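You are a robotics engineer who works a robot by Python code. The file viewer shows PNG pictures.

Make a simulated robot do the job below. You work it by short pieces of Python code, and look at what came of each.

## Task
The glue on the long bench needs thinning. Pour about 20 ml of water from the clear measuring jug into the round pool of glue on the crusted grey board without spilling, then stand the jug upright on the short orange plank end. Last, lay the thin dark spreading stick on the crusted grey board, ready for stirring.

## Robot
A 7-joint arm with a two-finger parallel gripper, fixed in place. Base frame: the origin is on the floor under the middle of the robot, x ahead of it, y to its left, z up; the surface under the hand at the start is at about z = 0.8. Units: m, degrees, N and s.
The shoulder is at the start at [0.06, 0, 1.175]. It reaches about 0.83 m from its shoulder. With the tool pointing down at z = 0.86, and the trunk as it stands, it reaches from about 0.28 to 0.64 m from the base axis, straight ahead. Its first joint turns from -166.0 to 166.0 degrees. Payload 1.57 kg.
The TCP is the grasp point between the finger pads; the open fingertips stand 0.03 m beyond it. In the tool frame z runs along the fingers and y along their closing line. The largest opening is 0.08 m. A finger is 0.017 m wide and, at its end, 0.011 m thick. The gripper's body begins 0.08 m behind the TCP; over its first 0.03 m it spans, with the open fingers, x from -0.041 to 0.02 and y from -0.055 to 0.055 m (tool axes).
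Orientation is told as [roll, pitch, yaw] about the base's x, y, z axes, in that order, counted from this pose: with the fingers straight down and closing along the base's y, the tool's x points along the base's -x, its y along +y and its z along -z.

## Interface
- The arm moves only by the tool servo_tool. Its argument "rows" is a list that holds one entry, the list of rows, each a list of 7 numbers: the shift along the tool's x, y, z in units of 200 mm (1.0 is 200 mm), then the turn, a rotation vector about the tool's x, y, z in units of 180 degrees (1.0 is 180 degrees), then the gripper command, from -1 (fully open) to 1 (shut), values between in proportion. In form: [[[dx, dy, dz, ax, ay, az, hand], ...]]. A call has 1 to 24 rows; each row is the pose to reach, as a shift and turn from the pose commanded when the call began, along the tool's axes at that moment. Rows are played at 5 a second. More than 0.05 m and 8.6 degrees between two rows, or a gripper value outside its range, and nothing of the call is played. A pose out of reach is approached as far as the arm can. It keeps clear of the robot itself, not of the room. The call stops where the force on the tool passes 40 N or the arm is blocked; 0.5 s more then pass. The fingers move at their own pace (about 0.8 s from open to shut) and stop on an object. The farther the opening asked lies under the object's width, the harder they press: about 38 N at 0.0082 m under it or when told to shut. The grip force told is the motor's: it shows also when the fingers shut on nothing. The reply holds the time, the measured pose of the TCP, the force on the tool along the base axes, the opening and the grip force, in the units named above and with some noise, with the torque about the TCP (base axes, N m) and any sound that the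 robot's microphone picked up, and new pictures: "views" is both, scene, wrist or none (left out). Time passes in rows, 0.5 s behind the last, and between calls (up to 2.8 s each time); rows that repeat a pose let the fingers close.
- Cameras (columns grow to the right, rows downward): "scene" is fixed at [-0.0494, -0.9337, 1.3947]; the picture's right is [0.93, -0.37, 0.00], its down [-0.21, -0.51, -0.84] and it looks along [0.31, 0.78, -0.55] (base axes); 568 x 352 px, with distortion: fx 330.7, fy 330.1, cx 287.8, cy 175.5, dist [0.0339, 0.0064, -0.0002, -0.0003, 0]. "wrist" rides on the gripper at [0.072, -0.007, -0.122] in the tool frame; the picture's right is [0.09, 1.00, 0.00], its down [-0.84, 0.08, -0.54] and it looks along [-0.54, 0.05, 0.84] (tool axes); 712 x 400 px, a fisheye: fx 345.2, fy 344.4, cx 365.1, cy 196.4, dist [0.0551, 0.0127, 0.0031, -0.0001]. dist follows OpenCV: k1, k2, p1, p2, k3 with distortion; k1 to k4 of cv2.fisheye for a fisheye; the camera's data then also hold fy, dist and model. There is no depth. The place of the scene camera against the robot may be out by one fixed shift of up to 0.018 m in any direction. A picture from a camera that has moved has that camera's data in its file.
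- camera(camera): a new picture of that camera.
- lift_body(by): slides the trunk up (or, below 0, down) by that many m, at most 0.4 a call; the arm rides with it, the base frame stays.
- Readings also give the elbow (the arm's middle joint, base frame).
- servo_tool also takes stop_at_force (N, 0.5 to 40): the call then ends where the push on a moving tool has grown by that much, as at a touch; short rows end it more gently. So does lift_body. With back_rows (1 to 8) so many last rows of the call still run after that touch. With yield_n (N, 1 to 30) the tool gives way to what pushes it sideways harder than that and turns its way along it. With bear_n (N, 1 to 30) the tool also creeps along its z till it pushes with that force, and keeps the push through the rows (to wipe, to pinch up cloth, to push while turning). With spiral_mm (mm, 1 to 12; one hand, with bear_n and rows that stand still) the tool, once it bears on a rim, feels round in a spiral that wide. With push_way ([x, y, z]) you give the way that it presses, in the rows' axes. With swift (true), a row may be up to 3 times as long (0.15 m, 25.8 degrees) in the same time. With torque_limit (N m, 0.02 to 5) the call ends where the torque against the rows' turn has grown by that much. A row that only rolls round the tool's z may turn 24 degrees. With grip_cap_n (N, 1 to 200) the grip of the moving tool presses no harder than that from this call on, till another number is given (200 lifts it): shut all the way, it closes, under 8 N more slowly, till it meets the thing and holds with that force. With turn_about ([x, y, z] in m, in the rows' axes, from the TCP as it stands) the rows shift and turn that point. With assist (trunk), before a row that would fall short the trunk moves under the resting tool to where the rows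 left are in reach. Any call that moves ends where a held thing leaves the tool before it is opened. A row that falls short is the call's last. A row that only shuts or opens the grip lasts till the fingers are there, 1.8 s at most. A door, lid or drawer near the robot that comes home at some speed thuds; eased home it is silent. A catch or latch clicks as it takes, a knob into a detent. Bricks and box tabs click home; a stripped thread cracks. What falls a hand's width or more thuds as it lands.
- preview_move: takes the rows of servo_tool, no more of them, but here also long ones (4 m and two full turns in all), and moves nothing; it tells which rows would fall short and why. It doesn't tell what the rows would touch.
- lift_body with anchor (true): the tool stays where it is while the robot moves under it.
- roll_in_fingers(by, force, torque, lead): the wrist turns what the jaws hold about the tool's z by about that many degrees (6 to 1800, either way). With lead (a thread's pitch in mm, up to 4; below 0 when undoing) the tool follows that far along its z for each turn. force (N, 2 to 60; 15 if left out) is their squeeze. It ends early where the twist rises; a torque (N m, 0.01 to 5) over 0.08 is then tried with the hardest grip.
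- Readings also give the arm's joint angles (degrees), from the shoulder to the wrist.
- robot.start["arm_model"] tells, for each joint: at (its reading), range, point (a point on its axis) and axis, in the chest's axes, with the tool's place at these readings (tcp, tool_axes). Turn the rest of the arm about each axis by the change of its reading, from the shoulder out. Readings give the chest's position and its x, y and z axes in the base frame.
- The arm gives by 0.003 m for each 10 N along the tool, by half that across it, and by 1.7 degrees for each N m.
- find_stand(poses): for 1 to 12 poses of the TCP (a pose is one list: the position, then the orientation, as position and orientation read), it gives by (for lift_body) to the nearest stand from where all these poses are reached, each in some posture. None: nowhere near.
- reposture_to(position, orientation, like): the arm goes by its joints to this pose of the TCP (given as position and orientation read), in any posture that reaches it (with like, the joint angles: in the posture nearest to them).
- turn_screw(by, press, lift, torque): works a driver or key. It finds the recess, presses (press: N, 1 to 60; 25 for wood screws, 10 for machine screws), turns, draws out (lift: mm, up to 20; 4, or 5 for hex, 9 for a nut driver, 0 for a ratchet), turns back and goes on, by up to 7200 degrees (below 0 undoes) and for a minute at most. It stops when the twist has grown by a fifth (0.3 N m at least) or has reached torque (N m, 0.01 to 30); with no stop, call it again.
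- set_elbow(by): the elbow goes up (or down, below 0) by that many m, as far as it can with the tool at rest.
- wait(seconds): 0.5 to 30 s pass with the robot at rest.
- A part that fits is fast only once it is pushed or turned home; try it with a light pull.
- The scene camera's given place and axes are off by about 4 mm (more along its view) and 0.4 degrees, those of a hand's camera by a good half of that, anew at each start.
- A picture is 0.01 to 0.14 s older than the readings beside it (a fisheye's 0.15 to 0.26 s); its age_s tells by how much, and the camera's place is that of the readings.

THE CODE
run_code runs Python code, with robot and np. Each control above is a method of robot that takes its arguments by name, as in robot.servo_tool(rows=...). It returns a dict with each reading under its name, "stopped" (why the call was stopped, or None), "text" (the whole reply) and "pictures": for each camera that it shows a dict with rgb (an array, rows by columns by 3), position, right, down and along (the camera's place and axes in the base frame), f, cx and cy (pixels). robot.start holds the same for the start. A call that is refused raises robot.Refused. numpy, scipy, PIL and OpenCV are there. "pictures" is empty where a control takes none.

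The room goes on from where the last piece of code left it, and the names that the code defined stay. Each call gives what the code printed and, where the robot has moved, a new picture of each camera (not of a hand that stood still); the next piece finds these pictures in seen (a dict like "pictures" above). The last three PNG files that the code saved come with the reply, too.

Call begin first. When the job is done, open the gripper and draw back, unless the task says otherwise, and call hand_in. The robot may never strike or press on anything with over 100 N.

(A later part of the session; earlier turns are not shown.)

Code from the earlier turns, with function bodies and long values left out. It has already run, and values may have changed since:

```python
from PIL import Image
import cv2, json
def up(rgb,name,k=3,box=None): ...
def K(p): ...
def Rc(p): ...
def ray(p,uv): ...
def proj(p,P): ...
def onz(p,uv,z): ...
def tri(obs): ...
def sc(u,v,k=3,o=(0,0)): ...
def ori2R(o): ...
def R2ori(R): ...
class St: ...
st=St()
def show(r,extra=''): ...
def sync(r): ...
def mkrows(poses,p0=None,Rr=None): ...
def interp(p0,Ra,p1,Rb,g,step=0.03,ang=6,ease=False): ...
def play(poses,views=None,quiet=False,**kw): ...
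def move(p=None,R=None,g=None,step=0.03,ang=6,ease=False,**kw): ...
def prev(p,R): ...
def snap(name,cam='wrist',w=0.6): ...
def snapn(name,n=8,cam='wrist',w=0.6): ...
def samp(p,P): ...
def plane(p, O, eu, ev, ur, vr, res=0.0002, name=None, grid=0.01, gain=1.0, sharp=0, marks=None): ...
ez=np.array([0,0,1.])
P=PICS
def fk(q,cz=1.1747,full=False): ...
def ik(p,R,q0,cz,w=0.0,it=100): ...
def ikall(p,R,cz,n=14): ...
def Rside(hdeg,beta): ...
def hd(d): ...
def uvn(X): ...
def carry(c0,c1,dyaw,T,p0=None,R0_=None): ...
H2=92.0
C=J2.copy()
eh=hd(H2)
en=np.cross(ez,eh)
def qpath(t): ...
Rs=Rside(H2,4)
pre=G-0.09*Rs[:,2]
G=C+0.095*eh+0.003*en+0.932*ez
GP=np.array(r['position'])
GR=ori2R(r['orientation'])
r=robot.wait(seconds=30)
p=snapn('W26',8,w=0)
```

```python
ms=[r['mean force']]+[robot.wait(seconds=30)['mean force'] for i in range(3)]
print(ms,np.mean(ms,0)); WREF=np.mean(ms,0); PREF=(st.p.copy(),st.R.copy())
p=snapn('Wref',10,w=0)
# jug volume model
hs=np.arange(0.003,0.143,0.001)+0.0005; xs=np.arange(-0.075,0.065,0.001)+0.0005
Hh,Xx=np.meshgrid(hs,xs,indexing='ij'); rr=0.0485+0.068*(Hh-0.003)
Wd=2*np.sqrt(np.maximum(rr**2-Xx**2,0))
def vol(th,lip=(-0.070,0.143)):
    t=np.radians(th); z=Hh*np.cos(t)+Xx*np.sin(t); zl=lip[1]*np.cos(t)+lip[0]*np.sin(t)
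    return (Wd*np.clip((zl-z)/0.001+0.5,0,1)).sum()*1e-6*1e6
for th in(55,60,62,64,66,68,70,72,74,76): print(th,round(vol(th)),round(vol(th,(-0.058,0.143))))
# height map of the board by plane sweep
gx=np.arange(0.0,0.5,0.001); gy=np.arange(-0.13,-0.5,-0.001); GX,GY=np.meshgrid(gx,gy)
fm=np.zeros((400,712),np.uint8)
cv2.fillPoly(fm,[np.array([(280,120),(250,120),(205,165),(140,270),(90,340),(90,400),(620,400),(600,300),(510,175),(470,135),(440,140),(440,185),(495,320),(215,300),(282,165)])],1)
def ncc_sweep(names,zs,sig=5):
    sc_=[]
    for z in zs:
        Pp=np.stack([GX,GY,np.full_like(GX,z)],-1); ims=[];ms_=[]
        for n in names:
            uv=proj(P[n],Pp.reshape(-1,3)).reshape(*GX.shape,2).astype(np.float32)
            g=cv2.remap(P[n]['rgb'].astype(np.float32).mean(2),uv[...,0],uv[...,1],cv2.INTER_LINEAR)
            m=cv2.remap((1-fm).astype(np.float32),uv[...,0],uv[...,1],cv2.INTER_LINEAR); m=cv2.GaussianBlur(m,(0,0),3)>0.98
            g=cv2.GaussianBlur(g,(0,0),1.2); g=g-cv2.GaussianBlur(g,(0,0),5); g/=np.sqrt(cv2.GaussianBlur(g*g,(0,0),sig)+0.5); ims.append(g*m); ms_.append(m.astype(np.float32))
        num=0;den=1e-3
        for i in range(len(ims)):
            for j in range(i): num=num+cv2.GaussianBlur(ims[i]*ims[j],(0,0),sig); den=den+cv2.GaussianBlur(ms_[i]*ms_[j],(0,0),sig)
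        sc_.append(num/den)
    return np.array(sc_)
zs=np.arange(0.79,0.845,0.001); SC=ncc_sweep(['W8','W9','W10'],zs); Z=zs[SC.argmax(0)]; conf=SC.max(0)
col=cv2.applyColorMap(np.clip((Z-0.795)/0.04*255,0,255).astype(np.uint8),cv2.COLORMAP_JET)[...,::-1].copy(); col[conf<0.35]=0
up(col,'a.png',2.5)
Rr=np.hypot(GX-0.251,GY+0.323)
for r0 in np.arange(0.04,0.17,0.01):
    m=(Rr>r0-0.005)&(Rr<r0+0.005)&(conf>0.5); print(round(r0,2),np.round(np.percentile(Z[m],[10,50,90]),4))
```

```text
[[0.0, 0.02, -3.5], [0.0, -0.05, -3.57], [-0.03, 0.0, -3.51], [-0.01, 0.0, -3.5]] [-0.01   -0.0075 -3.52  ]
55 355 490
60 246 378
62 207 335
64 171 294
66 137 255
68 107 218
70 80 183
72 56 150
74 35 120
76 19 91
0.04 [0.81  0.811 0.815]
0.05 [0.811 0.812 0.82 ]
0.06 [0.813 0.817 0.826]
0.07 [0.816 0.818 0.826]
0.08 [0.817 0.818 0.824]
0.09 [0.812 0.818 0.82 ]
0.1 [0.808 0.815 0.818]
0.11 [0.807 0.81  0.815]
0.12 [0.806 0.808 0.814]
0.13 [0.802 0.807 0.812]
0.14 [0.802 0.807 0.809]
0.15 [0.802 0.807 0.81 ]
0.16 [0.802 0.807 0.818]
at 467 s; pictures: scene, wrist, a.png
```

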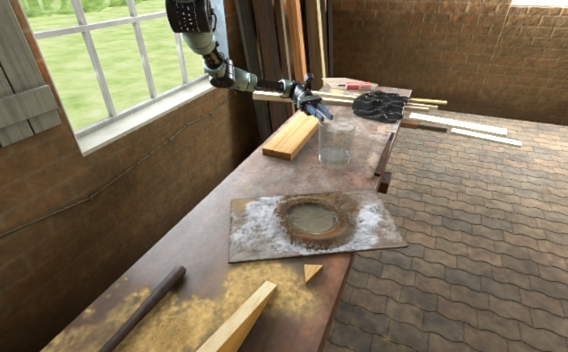

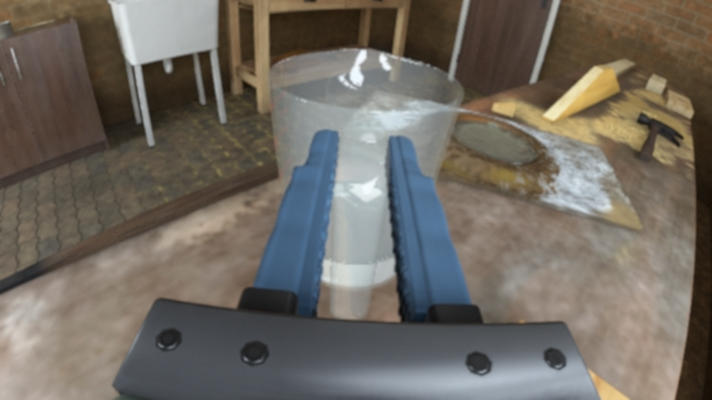

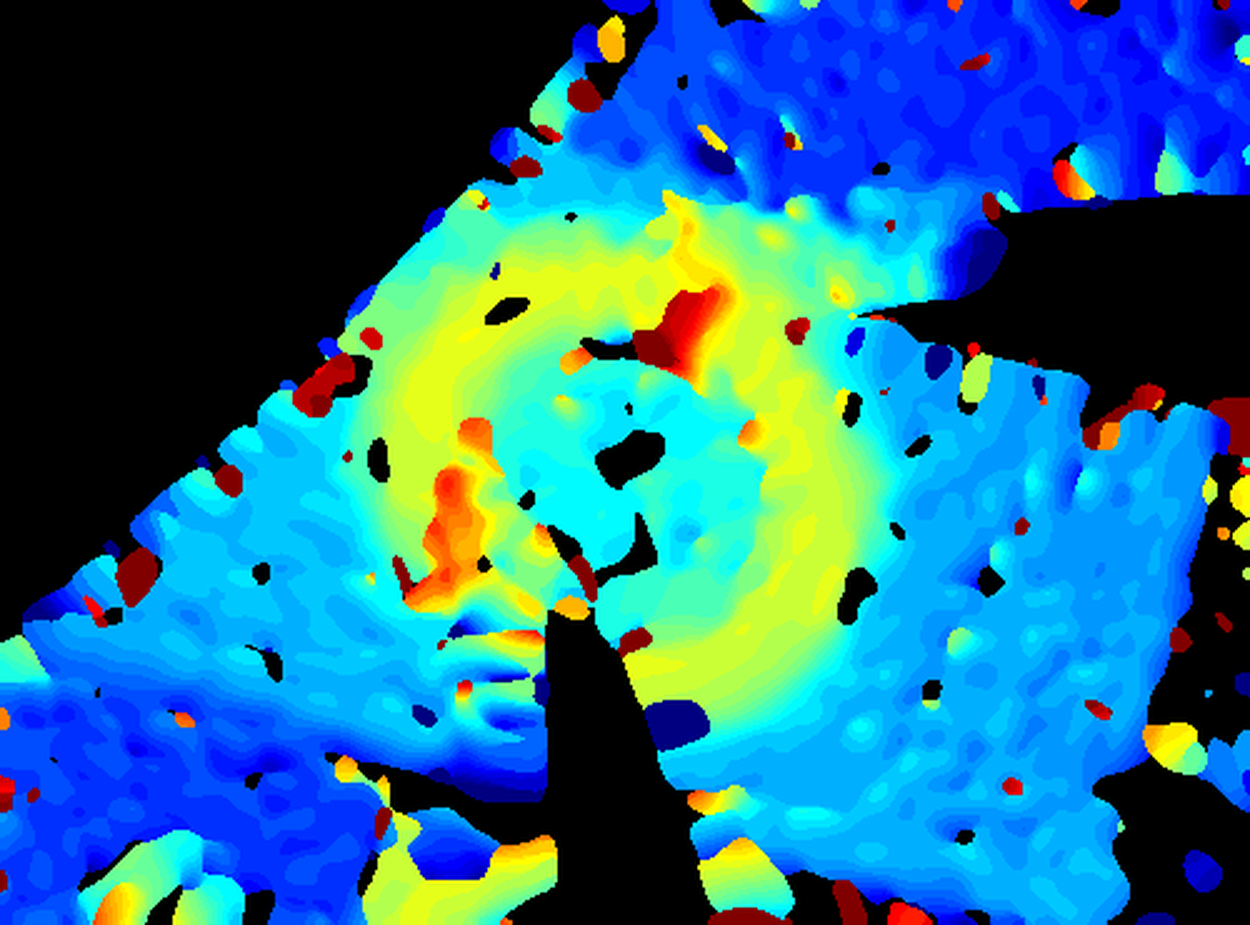

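```python
lipW0=C-0.071*eh+0.943*ez
lipT=GR.T@(lipW0-GP); print(lipT, proj(P['W24'],lipW0))
# jug points in tool frame
angs=np.radians(np.arange(0,360,15)); JP=[]
for h_ in np.arange(0,0.144,0.01):
    JP+= [C+(0.0505+0.068*h_)*(np.cos(a_)*eh+np.sin(a_)*en)+(0.8+h_)*ez for a_ in angs]
JPT=(np.array(JP)-GP)@GR
POOL=np.array([0.251,-0.323,0])
def ground(X):
    r_=np.hypot(X[:,0]-POOL[0],X[:,1]-POOL[1]); return np.where(r_<0.115,0.82,0.808)
def ppose(lip,h,th):
    R=Rside(h,4+th); return (np.array(lip)-R@lipT,R,1)
def lipz(th):
    t=np.radians(min(th,62)); return 0.824+0.143*np.cos(t)-0.021*np.sin(t)+0.035*(1-min(th,62)/62)
lip_now=st.p+st.R@lipT; print(lip_now)
HP=80.
LP=POOL+0.004*hd(HP)
def path1():
    out=[]
    for t in (1-np.cos(np.pi*np.arange(1,11)/10))/2:
        out.append(ppose(lip_now+ez*(lipz(0)-lip_now[2])*t,H2,0))
    for t in (1-np.cos(np.pi*np.arange(1,39)/38))/2:
        th=40*t; l=lip_now+(LP-lip_now)*t; l[2]=lipz(th)+0.01*t
        out.append(ppose(l,H2+(HP-H2)*t,th))
    return out
ps=path1()+[ppose([LP[0],LP[1],lipz(th)],HP,th) for th in range(42,76,3)]
q=np.array(st.last['joint angles'])
for i,(p_,R_,g_) in enumerate(ps):
    q,e,pts=ik(p_,R_,q,1.273)
    X=p_+JPT@R_.T
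    if i%4==0 or i>47: print(i,np.round(q),round(e,4),'clear',round((X[:,2]-ground(X)).min(),3),'elb',np.round(pts[3],2))
print(robot.preview_move(rows=[mkrows(ps[::3])])['text'])
```

```text
[ 0.0247 -0.0034  0.1652] [[365.2939  56.2251]]
[ 0.4529 -0.1614  0.9601]
0 [-73.  46.  88.  65.  46.  89. 106.] 0.0 clear 0.009 elb [0.15 0.2  1.06]
4 [-74.  47.  88.  70.  45.  88. 102.] 0.0 clear 0.029 elb [0.15 0.2  1.07]
8 [-76.  48.  88.  74.  45.  87.  99.] 0.0 clear 0.049 elb [0.14 0.21 1.07]
12 [-77.  48.  88.  76.  46.  86.  98.] 0.0 clear 0.051 elb [0.14 0.21 1.07]
16 [-80.  49.  91.  82.  48.  84.  95.] 0.0 clear 0.05 elb [0.13 0.22 1.07]
20 [-84.  50.  94.  92.  51.  80.  90.] 0.0 clear 0.048 elb [0.11 0.22 1.08]
24 [-87.  53.  97. 103.  56.  75.  83.] 0.0 clear 0.046 elb [0.1  0.24 1.09]
28 [-88.  57. 100. 115.  62.  70.  74.] 0.0 clear 0.044 elb [0.1  0.25 1.1 ]
32 [-86.  61. 102. 125.  69.  65.  64.] 0.0 clear 0.042 elb [0.11 0.26 1.12]
36 [-81.  65. 103. 133.  77.  61.  52.] 0.0 clear 0.04 elb [0.13 0.26 1.14]
40 [-75.  67. 103. 139.  84.  59.  41.] 0.0 clear 0.039 elb [0.16 0.26 1.15]
44 [-71.  69. 102. 141.  88.  59.  34.] 0.0 clear 0.026 elb [0.18 0.25 1.16]
48 [-68.  69. 103. 142.  93.  59.  30.] 0.0 clear 0.014 elb [0.19 0.25 1.16]
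49 [-64.  71. 102. 142.  95.  60.  25.] 0.0 clear 0.019 elb [0.21 0.24 1.17]
50 [-60.  72. 101. 142.  98.  62.  19.] 0.0 clear 0.023 elb [0.23 0.23 1.17]
51 [-56.  73. 100. 142. 100.  64.  15.] 0.0 clear 0.021 elb [0.25 0.22 1.18]
52 [-51.  74.  99. 142. 102.  66.  10.] 0.0 clear 0.018 elb [0.26 0.2  1.19]
53 [-47.  75.  98. 141. 103.  68.   6.] 0.0 clear 0.018 elb [0.28 0.19 1.19]
54 [-42.  76.  98. 140. 104.  70.   2.] 0.0 clear 0.016 elb [0.29 0.17 1.2 ]
55 [-37.  77.  97. 139. 104.  72.  -2.] 0.0 clear 0.017 elb [0.31 0.15 1.2 ]
56 [-33.  78.  95. 137. 103.  75.  -5.] 0.0 clear 0.023 elb [0.32 0.13 1.21]
57 [-28.  80.  94. 136. 102.  78.  -8.] 0.0 clear 0.032 elb [0.33 0.11 1.22]
58 [-23.  82.  92. 134. 100.  80. -10.] 0.0 clear 0.037 elb [0.34 0.09 1.23]
59 [-19.  83.  91. 131.  99.  83. -12.] 0.0 clear 0.043 elb [0.35 0.07 1.24]
every row is in reach
at 467 s; pictures: scene, wrist
```

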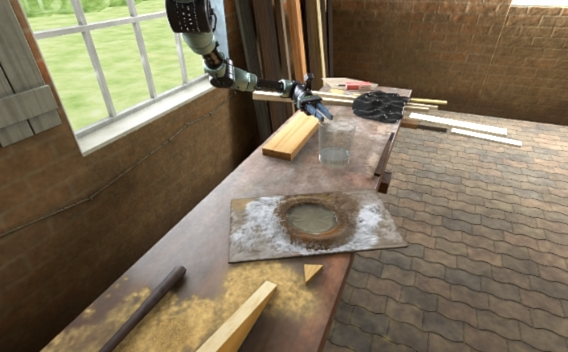

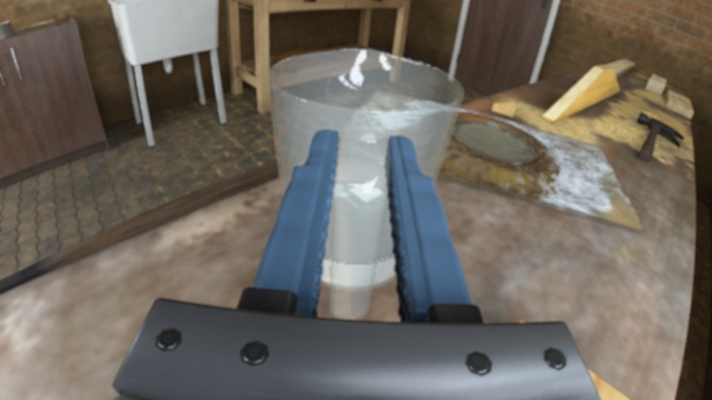

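```python
def overlay(p,pts,name,k=4,box=(240,0,500,200),sharp=0,gain=1):
    im=p['rgb'].astype(np.float32)[box[1]:box[3],box[0]:box[2]]
    im=cv2.resize(im,None,fx=k,fy=k,interpolation=cv2.INTER_CUBIC)
    if sharp: im=im+1.5*(im-cv2.GaussianBlur(im,(0,0),sharp*k))
    im=np.clip((im-im.mean())*gain+im.mean(),0,255).astype(np.uint8).copy()
    if len(pts):
        for u,v in proj(p,pts): cv2.circle(im,(int((u+.5-box[0])*k),int((v+.5-box[1])*k)),2,(255,0,0),-1)
    if name: Image.fromarray(im).save(name)
    return im
circ=lambda c,r_,z,n=48:[np.array([c[0],c[1],0])+r_*hd(a_)+z*ez for a_ in np.arange(n)*360/n]
overlay(P['W23'],circ(C,0.06,0.943)+circ(C,0.051,0.826)+circ(C,0.049,0.80)+[lipW0],'a.png',4,(240,20,500,310))
def lipz(th):
    t=np.radians(min(th,62)); return 0.826+0.143*np.cos(t)-0.021*np.sin(t)+0.055*(1-min(th,62)/62)
for HP in(55.,65.):
    LP=POOL+0.004*hd(HP)
    ps=path1()+[ppose([LP[0],LP[1],lipz(th)],HP,th) for th in range(42,76,3)]
    q=np.array(st.last['joint angles'])
    for i,(p_,R_,g_) in enumerate(ps):
        q,e,pts=ik(p_,R_,q,1.273); X=p_+JPT@R_.T
        if i%8==0 or i in(47,50,53,55,57): print(HP,i,np.round(q),round(e,4),'clear',round((X[:,2]-ground(X)).min(),3),'elb',np.round(pts[3],2))
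```

```text
55.0 0 [-73.  46.  88.  65.  46.  89. 106.] 0.0 clear 0.01 elb [0.15 0.2  1.06]
55.0 8 [-77.  49.  88.  78.  44.  86.  96.] 0.0 clear 0.071 elb [0.14 0.22 1.08]
55.0 16 [-77.  51.  88.  82.  46.  85.  93.] 0.0 clear 0.071 elb [0.14 0.22 1.08]
55.0 24 [-74.  57.  90.  93.  51.  82.  86.] 0.0 clear 0.064 elb [0.16 0.23 1.11]
55.0 32 [-64.  65.  91. 106.  58.  77.  76.] 0.0 clear 0.055 elb [0.21 0.23 1.14]
55.0 40 [-52.  71.  92. 113.  64.  73.  66.] 0.0 clear 0.049 elb [0.26 0.2  1.17]
55.0 47 [-47.  73.  92. 115.  66.  72.  63.] 0.0 clear 0.035 elb [0.28 0.19 1.18]
55.0 48 [-46.  73.  93. 115.  69.  71.  62.] 0.0 clear 0.023 elb [0.28 0.19 1.19]
55.0 50 [-43.  77.  94. 118.  73.  69.  55.] 0.0 clear 0.029 elb [0.29 0.18 1.2 ]
55.0 53 [-36.  82.  96. 121.  80.  68.  44.] 0.0 clear 0.021 elb [0.32 0.15 1.23]
55.0 55 [-31.  85.  97. 122.  85.  68.  36.] 0.0 clear 0.019 elb [0.33 0.13 1.24]
55.0 56 [-27.  87.  96. 123.  85.  69.  32.] 0.0 clear 0.025 elb [0.34 0.11 1.25]
55.0 57 [-24.  89.  96. 123.  86.  70.  28.] 0.0 clear 0.034 elb [0.35 0.1  1.27]
65.0 0 [-73.  46.  88.  65.  46.  89. 106.] 0.0 clear 0.01 elb [0.15 0.2  1.06]
65.0 8 [-77.  49.  88.  78.  44.  86.  96.] 0.0 clear 0.071 elb [0.14 0.22 1.08]
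65.0 16 [-79.  51.  89.  83.  46.  84.  93.] 0.0 clear 0.071 elb [0.14 0.22 1.08]
65.0 24 [-79.  56.  92.  98.  52.  79.  84.] 0.0 clear 0.064 elb [0.14 0.24 1.1 ]
65.0 32 [-73.  64.  95. 114.  61.  72.  71.] 0.0 clear 0.055 elb [0.17 0.25 1.14]
65.0 40 [-61.  70.  95. 124.  70.  67.  57.] 0.0 clear 0.049 elb [0.22 0.23 1.17]
65.0 47 [-57.  72.  95. 126.  73.  65.  52.] 0.0 clear 0.035 elb [0.24 0.22 1.18]
65.0 48 [-55.  73.  96. 126.  75.  64.  50.] 0.0 clear 0.023 elb [0.25 0.22 1.18]
65.0 50 [-50.  77.  96. 128.  80.  64.  42.] 0.0 clear 0.029 elb [0.27 0.2  1.2 ]
65.0 53 [-41.  82.  97. 129.  87.  64.  29.] 0.0 clear 0.021 elb [0.3  0.17 1.23]
65.0 55 [-34.  84.  97. 129.  91.  66.  21.] 0.0 clear 0.019 elb [0.32 0.14 1.24]
65.0 56 [-30.  86.  96. 129.  91.  68.  17.] 0.0 clear 0.025 elb [0.33 0.12 1.25]
65.0 57 [-26.  88.  96. 128.  91.  70.  14.] 0.0 clear 0.034 elb [0.34 0.11 1.26]
at 467 s; pictures: a.png
```

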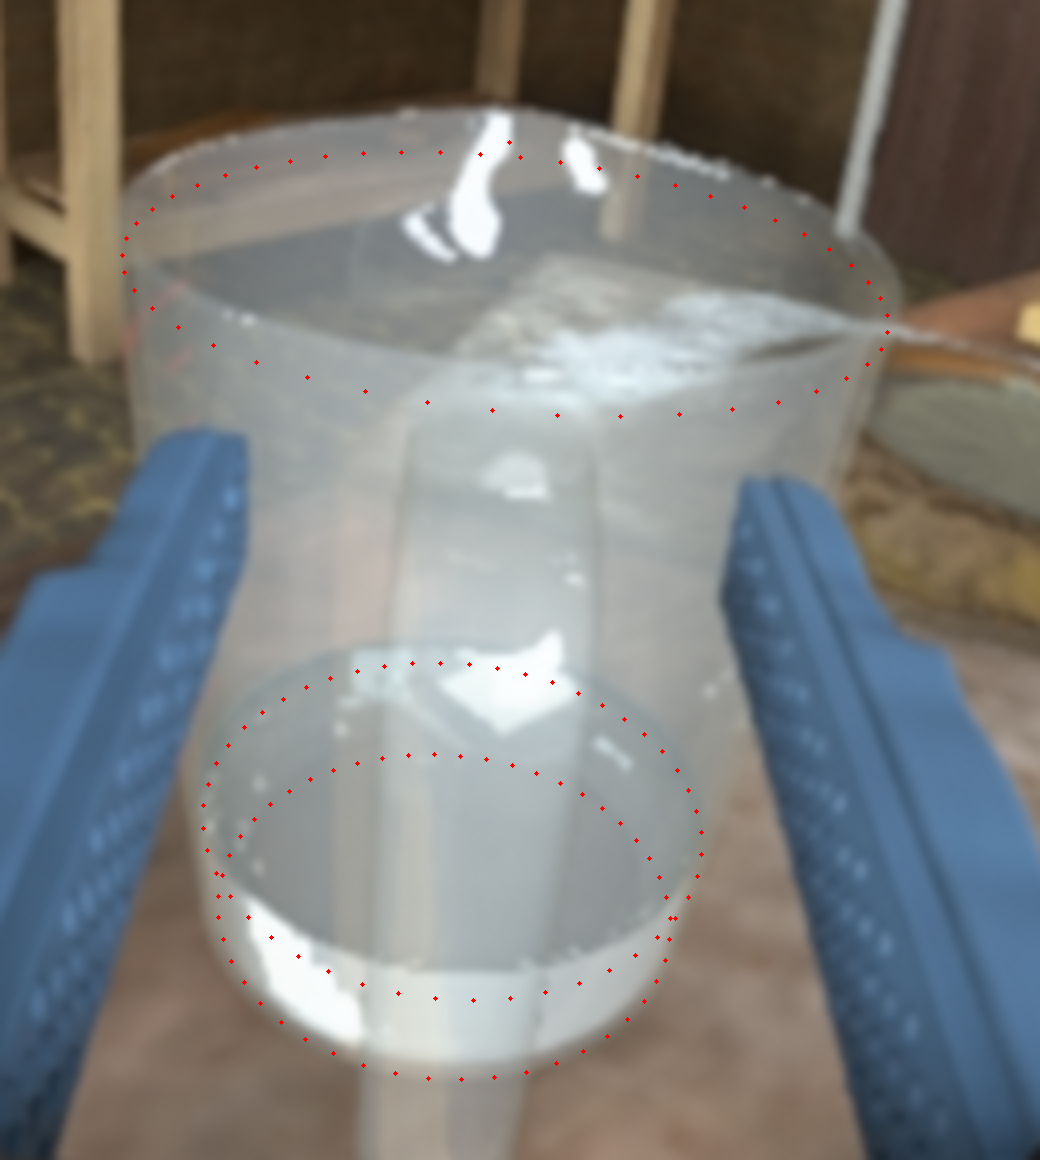

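```python
lipT=lipT+np.array([0.004,0,0]); lip_now=st.p+st.R@lipT
def lipz(th):
    t=np.radians(min(th,62)); return 0.828+0.146*np.cos(t)-0.021*np.sin(t)+0.055*(1-min(th,62)/62)
HP=62.; LP=POOL+0.004*hd(HP)
def ease(n): return (1-np.cos(np.pi*np.arange(1,n+1)/n))/2
ps=[ppose(lip_now+ez*(lipz(0)-lip_now[2])*t,H2,0) for t in ease(12)]
play(ps)
def seg(t):
    th=40*t; l=lip_now+(LP-lip_now)*t; l[2]=lipz(th)+0.01*t
    return ppose(l,H2+(HP-H2)*t,th)
r=play([seg(0.5*t) for t in ease(22)])
if not r['bad']: r=play([seg(0.5+0.5*t) for t in ease(22)])
p=snapn('P40',6,w=2); overlay(p,[st.p+st.R@lipT,POOL+0.811*ez],'a.png',4,(220,0,520,260));
```

```text
t 469.9 pos [0.4445, 0.006, 1.0104] ori [-0.3, 85.5, 91.7] F [-0.3, 0.2, -4.5] T [0.34, 0.04, 0.02] gap 0.022 gf 37.9 q [-76.9, 49.1, 87.0, 77.5, 44.8, 86.1, 95.7] elb [0.1433, 0.2148, 1.0789] chest 1.2729  
 t 474.4 pos [0.3868, -0.0807, 1.0405] ori [0.4, 65.7, 77.0] F [-1.3, 0.5, -3.9] T [0.17, -0.04, 0.0] gap 0.022 gf 38.6 q [-74.4, 61.3, 93.3, 104.2, 54.7, 76.9, 79.3] elb [0.162, 0.2457, 1.1292] chest 1.272  
 t 479.2 pos [0.3144, -0.1945, 1.048] ori [0.4, 45.9, 62.0] F [0.2, -0.3, -3.7] T [0.11, -0.03, 0.0] gap 0.022 gf 38.4 q [-54.0, 73.5, 94.1, 122.2, 69.2, 67.1, 56.2] elb [0.253, 0.2113, 1.1845] chest 1.272
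at 481 s; pictures: scene, wrist, a.png
```

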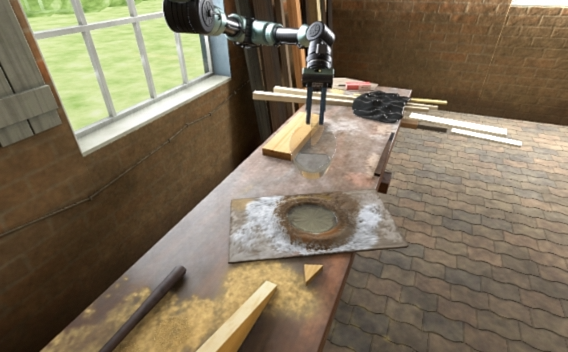

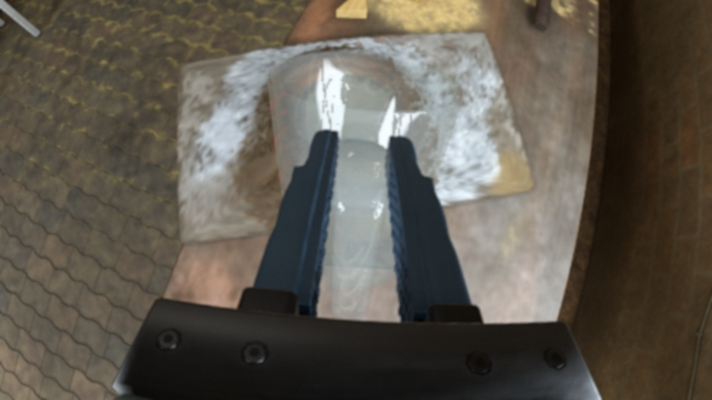

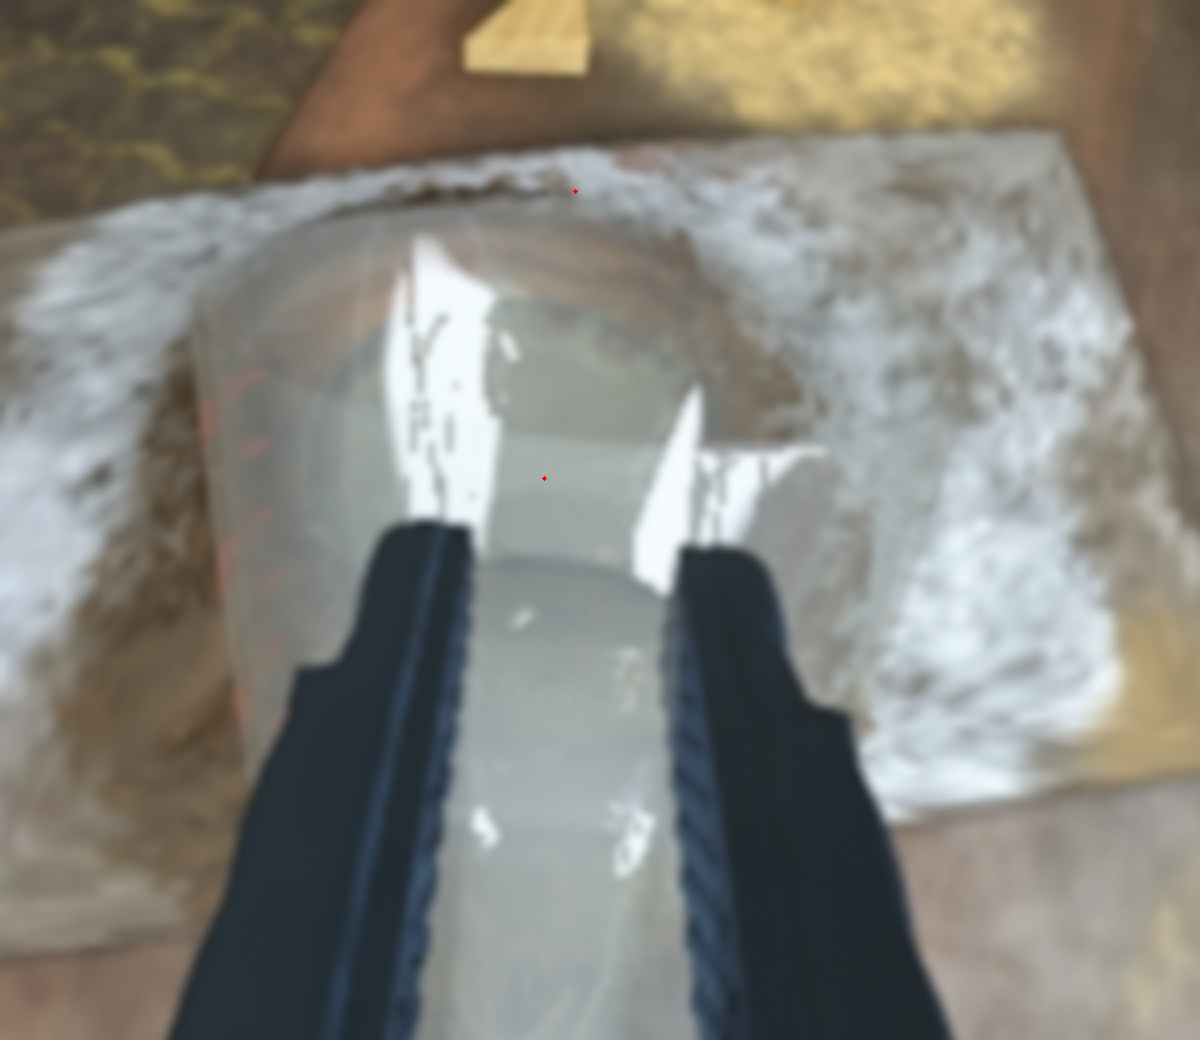

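```python
st.th=40.; st.lz=lipz(40)+0.01
def tilt(th,T=None,lz=None,quiet=True,lp=None,lin=False):
    global LP
    lz=lipz(th) if lz is None else lz
    T=T or max(1,abs(th-st.th)/3); n=int(np.ceil(T*5)); lp=LP if lp is None else lp
    ts=np.arange(1,n+1)/n if lin else ease(n)
    ps=[]
    for t in ts:
        l=LP+(lp-LP)*t; ps.append(ppose([l[0],l[1],st.lz+(lz-st.lz)*t],HP,st.th+(th-st.th)*t))
    r=play(ps,quiet=quiet); st.th=th; st.lz=lz; LP=lp; return r
def mt(r): 
    z=ori2R(r['orientation'])[:,2]; return np.degrees(np.arctan2(-z[2],-z@hd(HP)))-4.3
ims=[]
for th in(50,55):
    tilt(th,quiet=False); p=snapn('P%d'%th,6,w=2); ims.append(overlay(p,[st.p+st.R@lipT],None,4,(260,10,470,180),sharp=2,gain=1.5))
Image.fromarray(np.hstack(ims)).save('a.png')
p=snapn('S55',8,'scene',0); up(p['rgb'],'b.png',8,(250,130,380,260))
```

```text
t 484.8 pos [0.306, -0.2108, 1.0306] ori [0.2, 36.2, 61.8] F [-0.3, 0.3, -3.7] T [0.04, -0.01, 0.01] gap 0.022 gf 38.1 q [-47.1, 78.9, 96.1, 125.4, 77.9, 64.5, 44.8] elb [0.281, 0.1959, 1.2125] chest 1.272  
 t 488.8 pos [0.3005, -0.2198, 1.0263] ori [-0.1, 30.7, 61.6] F [-0.5, -0.4, -3.0] T [-0.04, 0.0, 0.02] gap 0.022 gf 38.3 q [-42.5, 82.0, 96.6, 126.8, 82.2, 64.2, 37.8] elb [0.2997, 0.1782, 1.2276] chest 1.272
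at 491 s; pictures: scene, wrist, a.png, b.png
```

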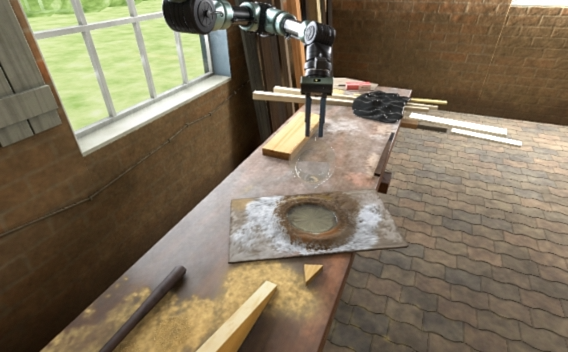

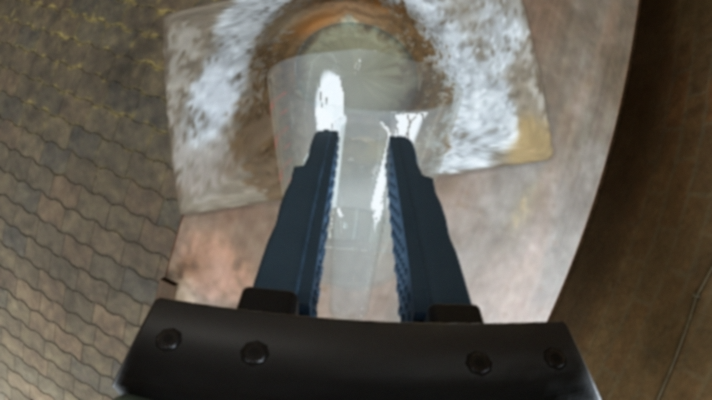

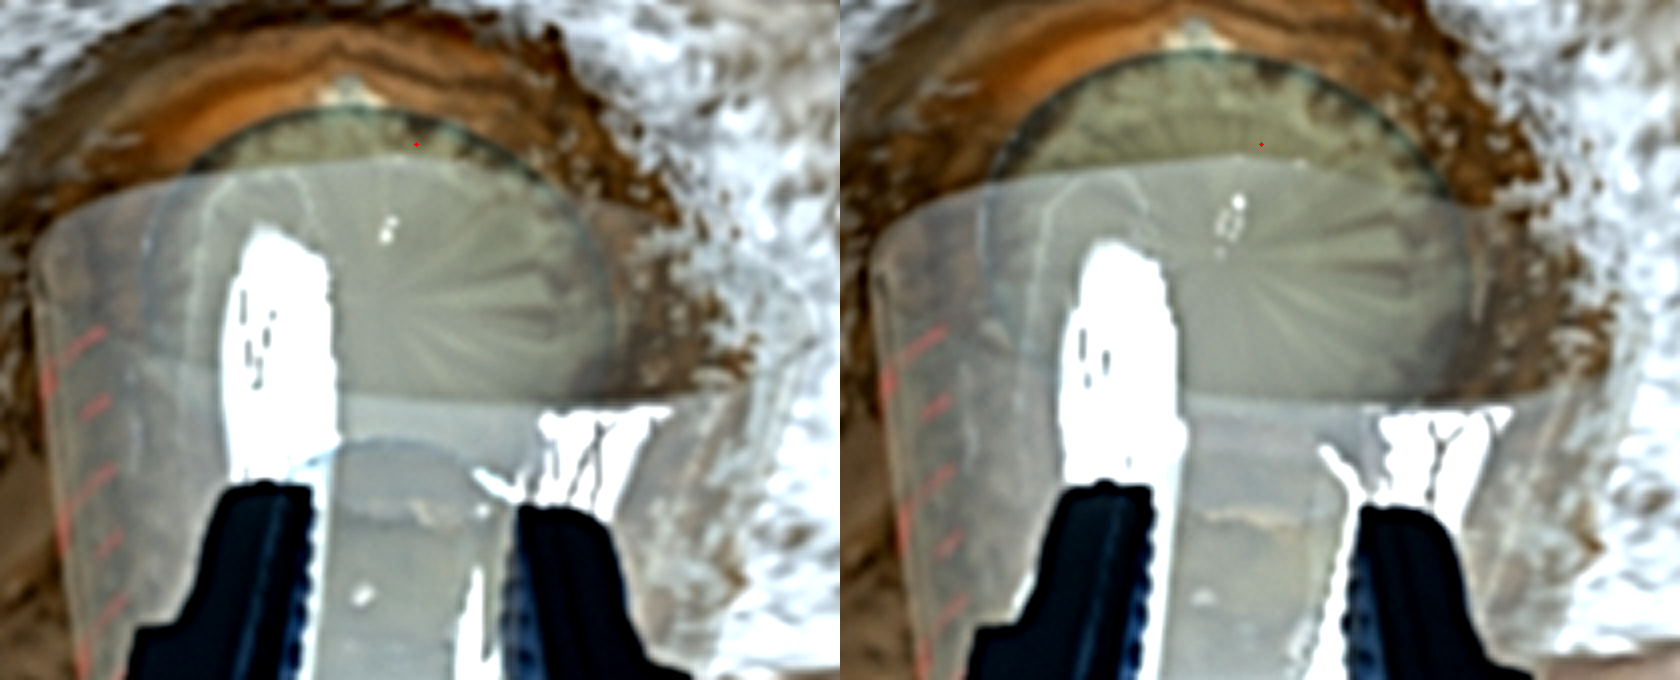

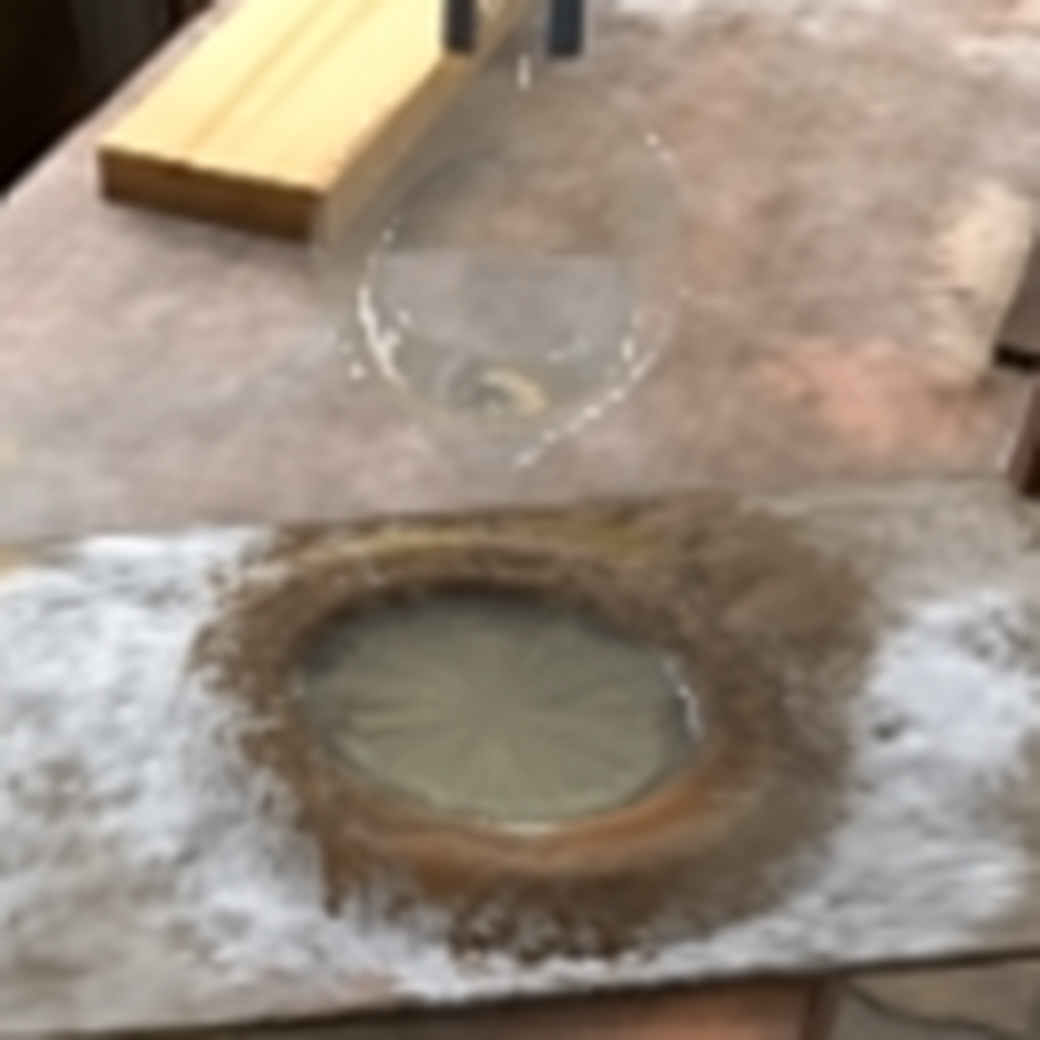

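```python
from scipy.optimize import brentq
hs=np.arange(0.003,0.146,0.001)+0.0005; Hh,Xx=np.meshgrid(hs,xs,indexing='ij'); rr=0.0485+0.068*(Hh-0.003); Wd=2*np.sqrt(np.maximum(rr**2-Xx**2,0))
def volz(th,zl):
    t=np.radians(th); z=Hh*np.cos(t)+Xx*np.sin(t); return (Wd*np.clip((zl-z)/0.001+0.5,0,1)).sum()
def tipH(th,V):
    t=np.radians(th); zl=brentq(lambda z:volz(th,z)-V,-0.1,0.2)
    h=(zl+(0.0485-0.068*0.003)*np.sin(t))/(np.cos(t)-0.068*np.sin(t)); return h,zl
for V in(170,190,210):
    out=[]
    for th in(40,50,55,58,60,62,64,66):
        h,zl=tipH(th,V); X=C-(0.0485+0.068*(h-0.003))*eh+(0.803+h)*ez
        out.append((th,round(h,3),round(proj(P['W24'],X)[0,1]),round(1000*(zl-(0.145*np.cos(np.radians(th))-0.070*np.sin(np.radians(th)))),1)))
    print(V,out)
ms=[robot.wait(seconds=30)['mean force'] for i in range(4)]
print(ms,np.mean(ms,0)); W55=np.mean(ms,0)
p=snapn('P55b',10,w=0); overlay(p,[],'a.png',6,(280,20,450,150),sharp=2,gain=2);
```

```text
170 [(40, np.float64(0.067), 144, np.float64(-48.8)), (50, np.float64(0.082), 128, np.float64(-28.3)), (55, np.float64(0.091), 118, np.float64(-18.2)), (58, np.float64(0.098), 110, np.float64(-12.3)), (60, np.float64(0.103), 105, np.float64(-8.5)), (62, np.float64(0.108), 99, np.float64(-4.7)), (64, np.float64(0.114), 91, np.float64(-1.0)), (66, np.float64(0.121), 83, np.float64(2.6))]
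190 [(40, np.float64(0.07), 141, np.float64(-46.5)), (50, np.float64(0.086), 124, np.float64(-26.0)), (55, np.float64(0.095), 113, np.float64(-16.0)), (58, np.float64(0.102), 105, np.float64(-10.2)), (60, np.float64(0.107), 99, np.float64(-6.3)), (62, np.float64(0.113), 93, np.float64(-2.6)), (64, np.float64(0.119), 85, np.float64(1.0)), (66, np.float64(0.127), 76, np.float64(4.6))]
210 [(40, np.float64(0.073), 137, np.float64(-44.3)), (50, np.float64(0.089), 120, np.float64(-23.8)), (55, np.float64(0.099), 109, np.float64(-13.9)), (58, np.float64(0.107), 100, np.float64(-8.1)), (60, np.float64(0.112), 94, np.float64(-4.4)), (62, np.float64(0.118), 87, np.float64(-0.7)), (64, np.float64(0.124), 79, np.float64(2.9)), (66, np.float64(0.132), 70, np.float64(6.4))]
[[-0.02, 0.05, -3.54], [0.0, 0.02, -3.5], [0.0, -0.05, -3.51], [-0.01, 0.0, -3.55]] [-0.0075  0.005  -3.525 ]
at 611 s; pictures: scene, wrist, a.png
```

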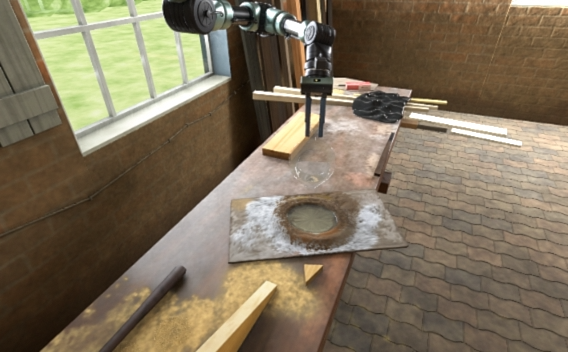

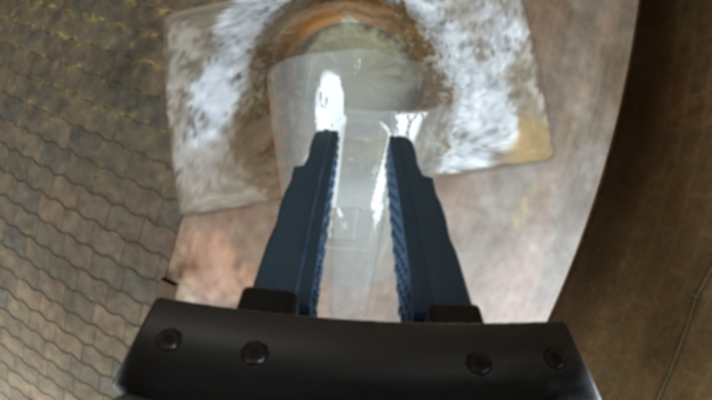

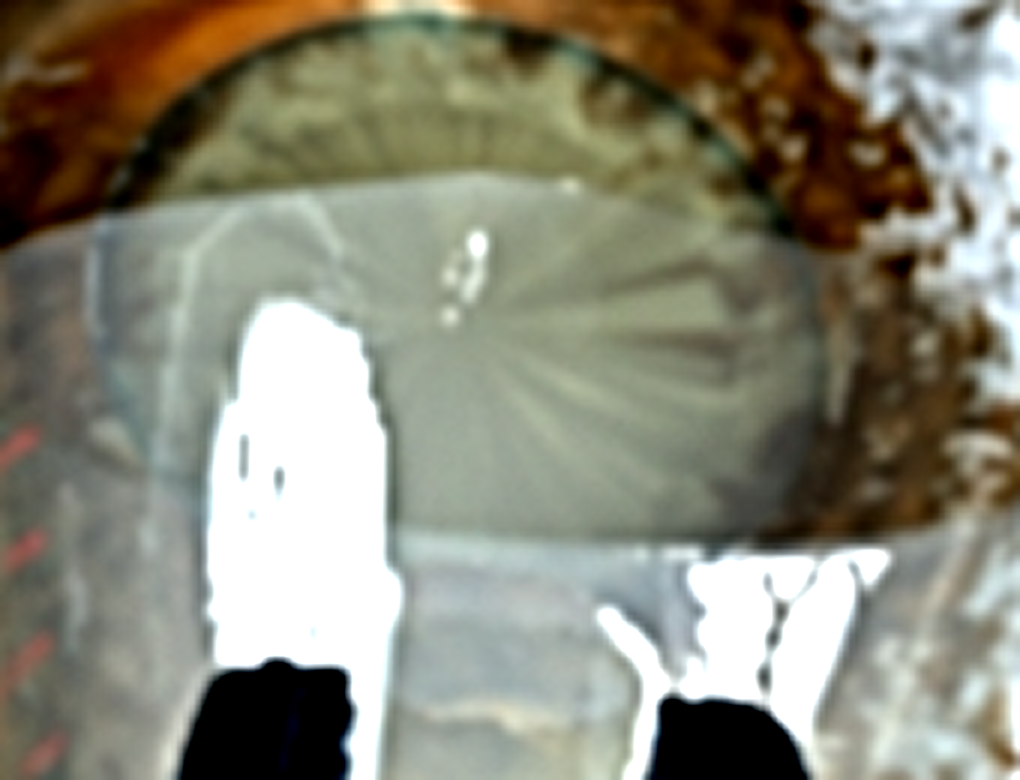

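```python
W0w=(W55[2]+WREF[2])/2
ims=[];
for th,lz in((58,lipz(58)-0.003),(60,0.879),(61.5,0.874)):
    r=tilt(th,T=3,lz=lz); r=robot.wait(seconds=10); print(th,round(mt(r),2),r['position'],r['mean force'])
    p=snapn('P%g'%th,6,w=0); ims.append(overlay(p,[],None,5,(300,20,420,140),sharp=2,gain=2))
Image.fromarray(np.hstack(ims)).save('a.png')
p=snapn('S61',10,'scene',0); up(p['rgb'],'b.png',8,(250,130,380,260))
```

```text
58 57.9 [0.2976, -0.2252, 1.019] [0.16, 0.04, -3.54]
60 60.0 [0.2959, -0.2303, 1.0126] [-0.01, 0.06, -3.55]
61.5 61.3 [0.2945, -0.2332, 1.0083] [-0.01, -0.01, -3.55]
at 651 s; pictures: scene, wrist, a.png, b.png
```

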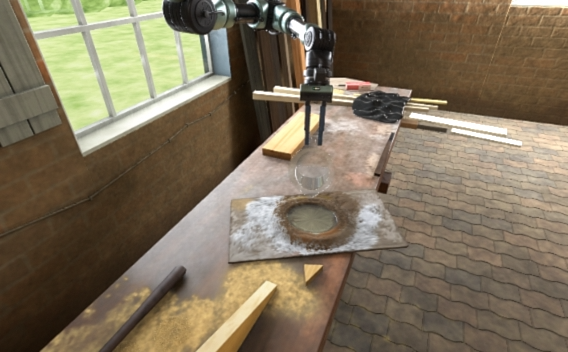

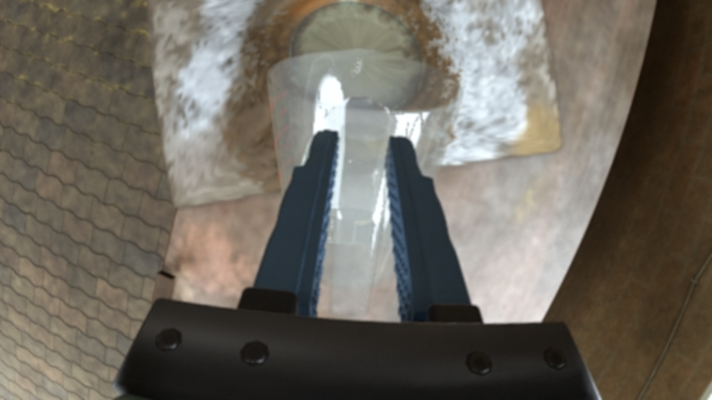

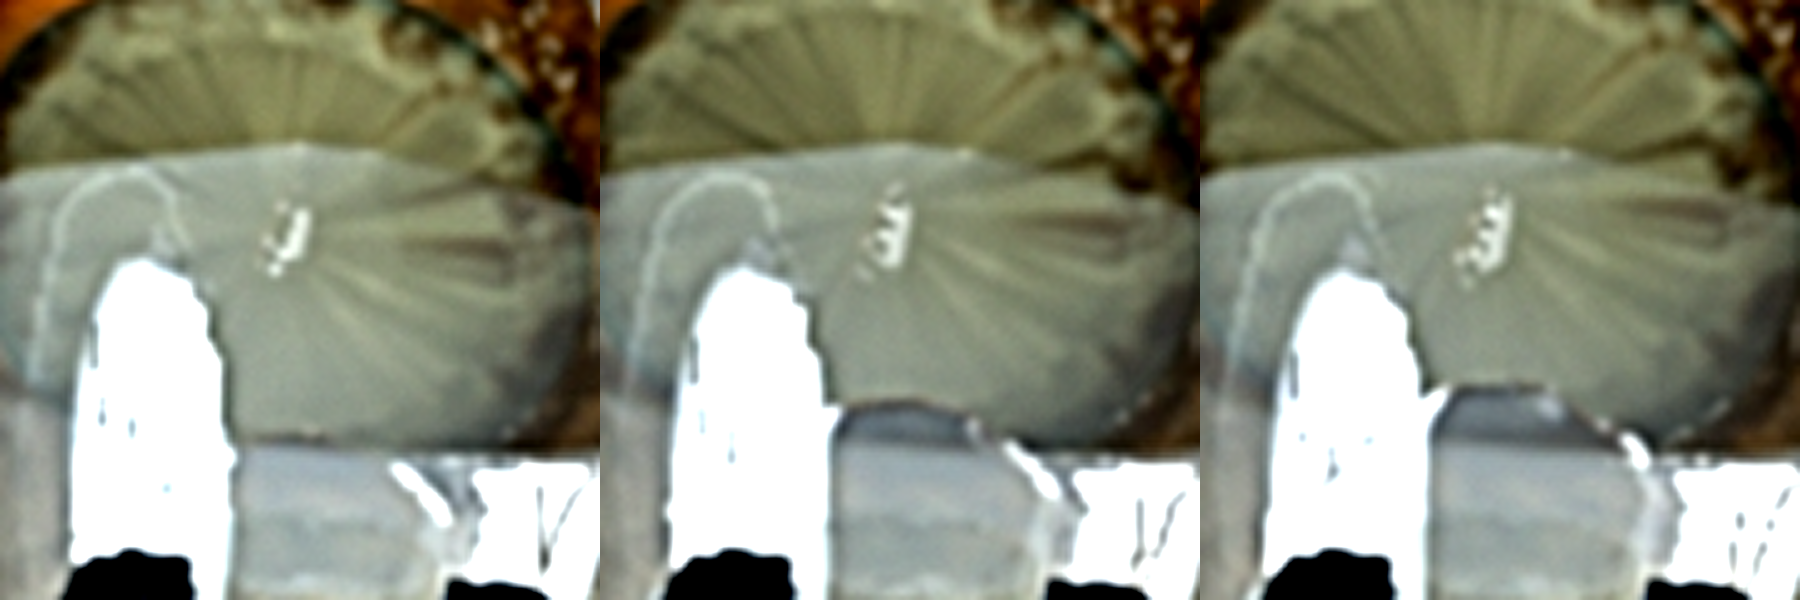

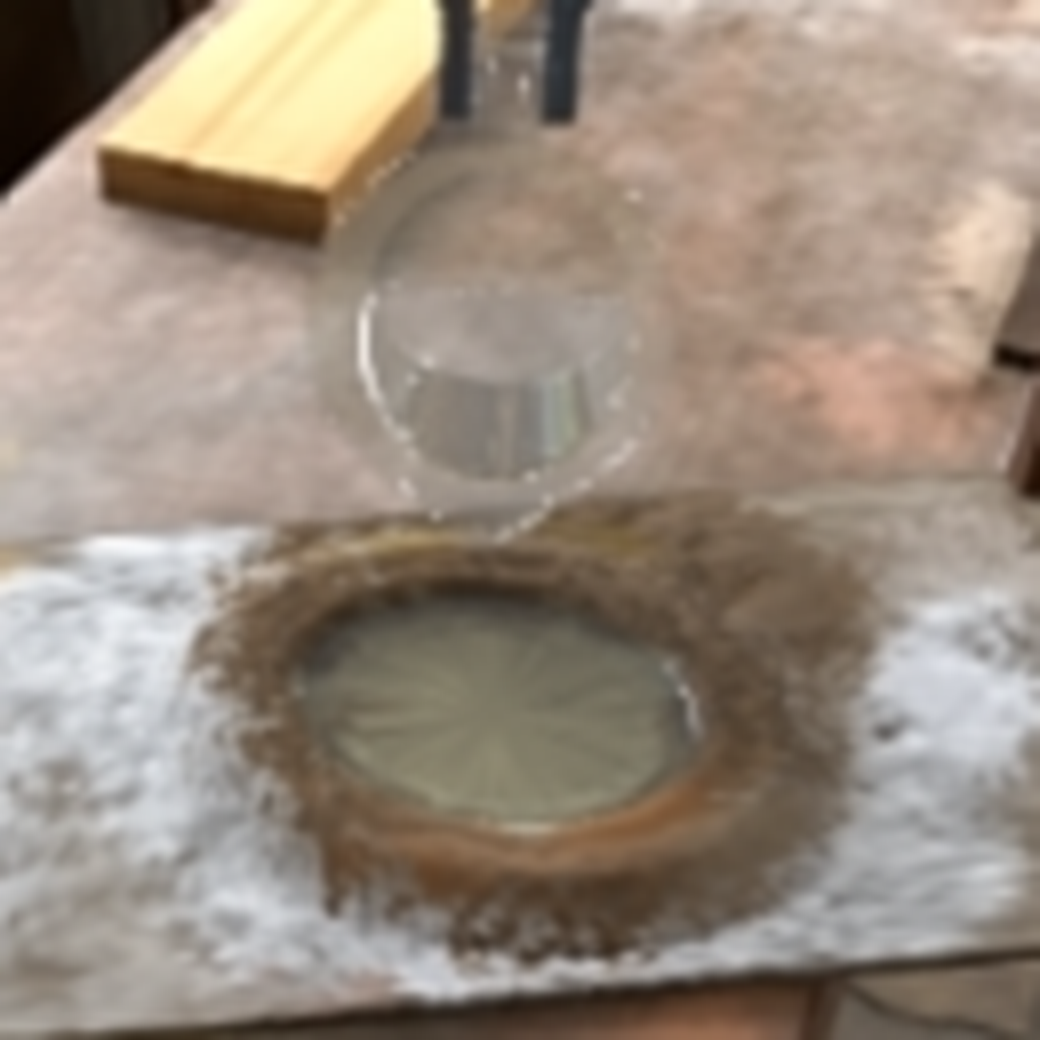

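```python
LOG=[]
def crop(p): return overlay(p,[],None,4,(310,20,410,130),sharp=2,gain=2)
def step(th,T=1.6,w=12,lp=None,lz=None):
    tilt(th,T=T,lz=st.lz if lz is None else lz,lp=lp)
    a=snapn('tmpa',3,w=1.0)
    r=robot.wait(seconds=w); b=snapn('P%g'%th,4,w=0)
    out=(r['mean force'][2]-W0w)/9.81*1000
    LOG.append((th,mt(r),out,r['clock'])); print(th,'meas',round(mt(r),2),r['position'],'out ml %.1f'%out,[l for l in r['text'].split('\n') if 'sound' in l or 'hear' in l])
    return out,np.vstack([crop(a),crop(b)])
ims=[]
tilt(61.5,T=2,lz=0.873,lp=LP-0.006*hd(HP))
for th in(62,62.5,63,63.5):
    out,im=step(th); ims.append(im)
    if out>8: break
Image.fromarray(np.hstack(ims)).save('a.png')
```

```text
62 meas 62.0 [0.291, -0.238, 1.0105] out ml 2.3 []
62.5 meas 62.4 [0.289, -0.2399, 1.0113] out ml -3.8 []
63 meas 62.8 [0.289, -0.2417, 1.0116] out ml -7.9 []
63.5 meas 63.5 [0.2887, -0.242, 1.0126] out ml -6.9 []
at 713 s; pictures: scene, wrist, a.png
```

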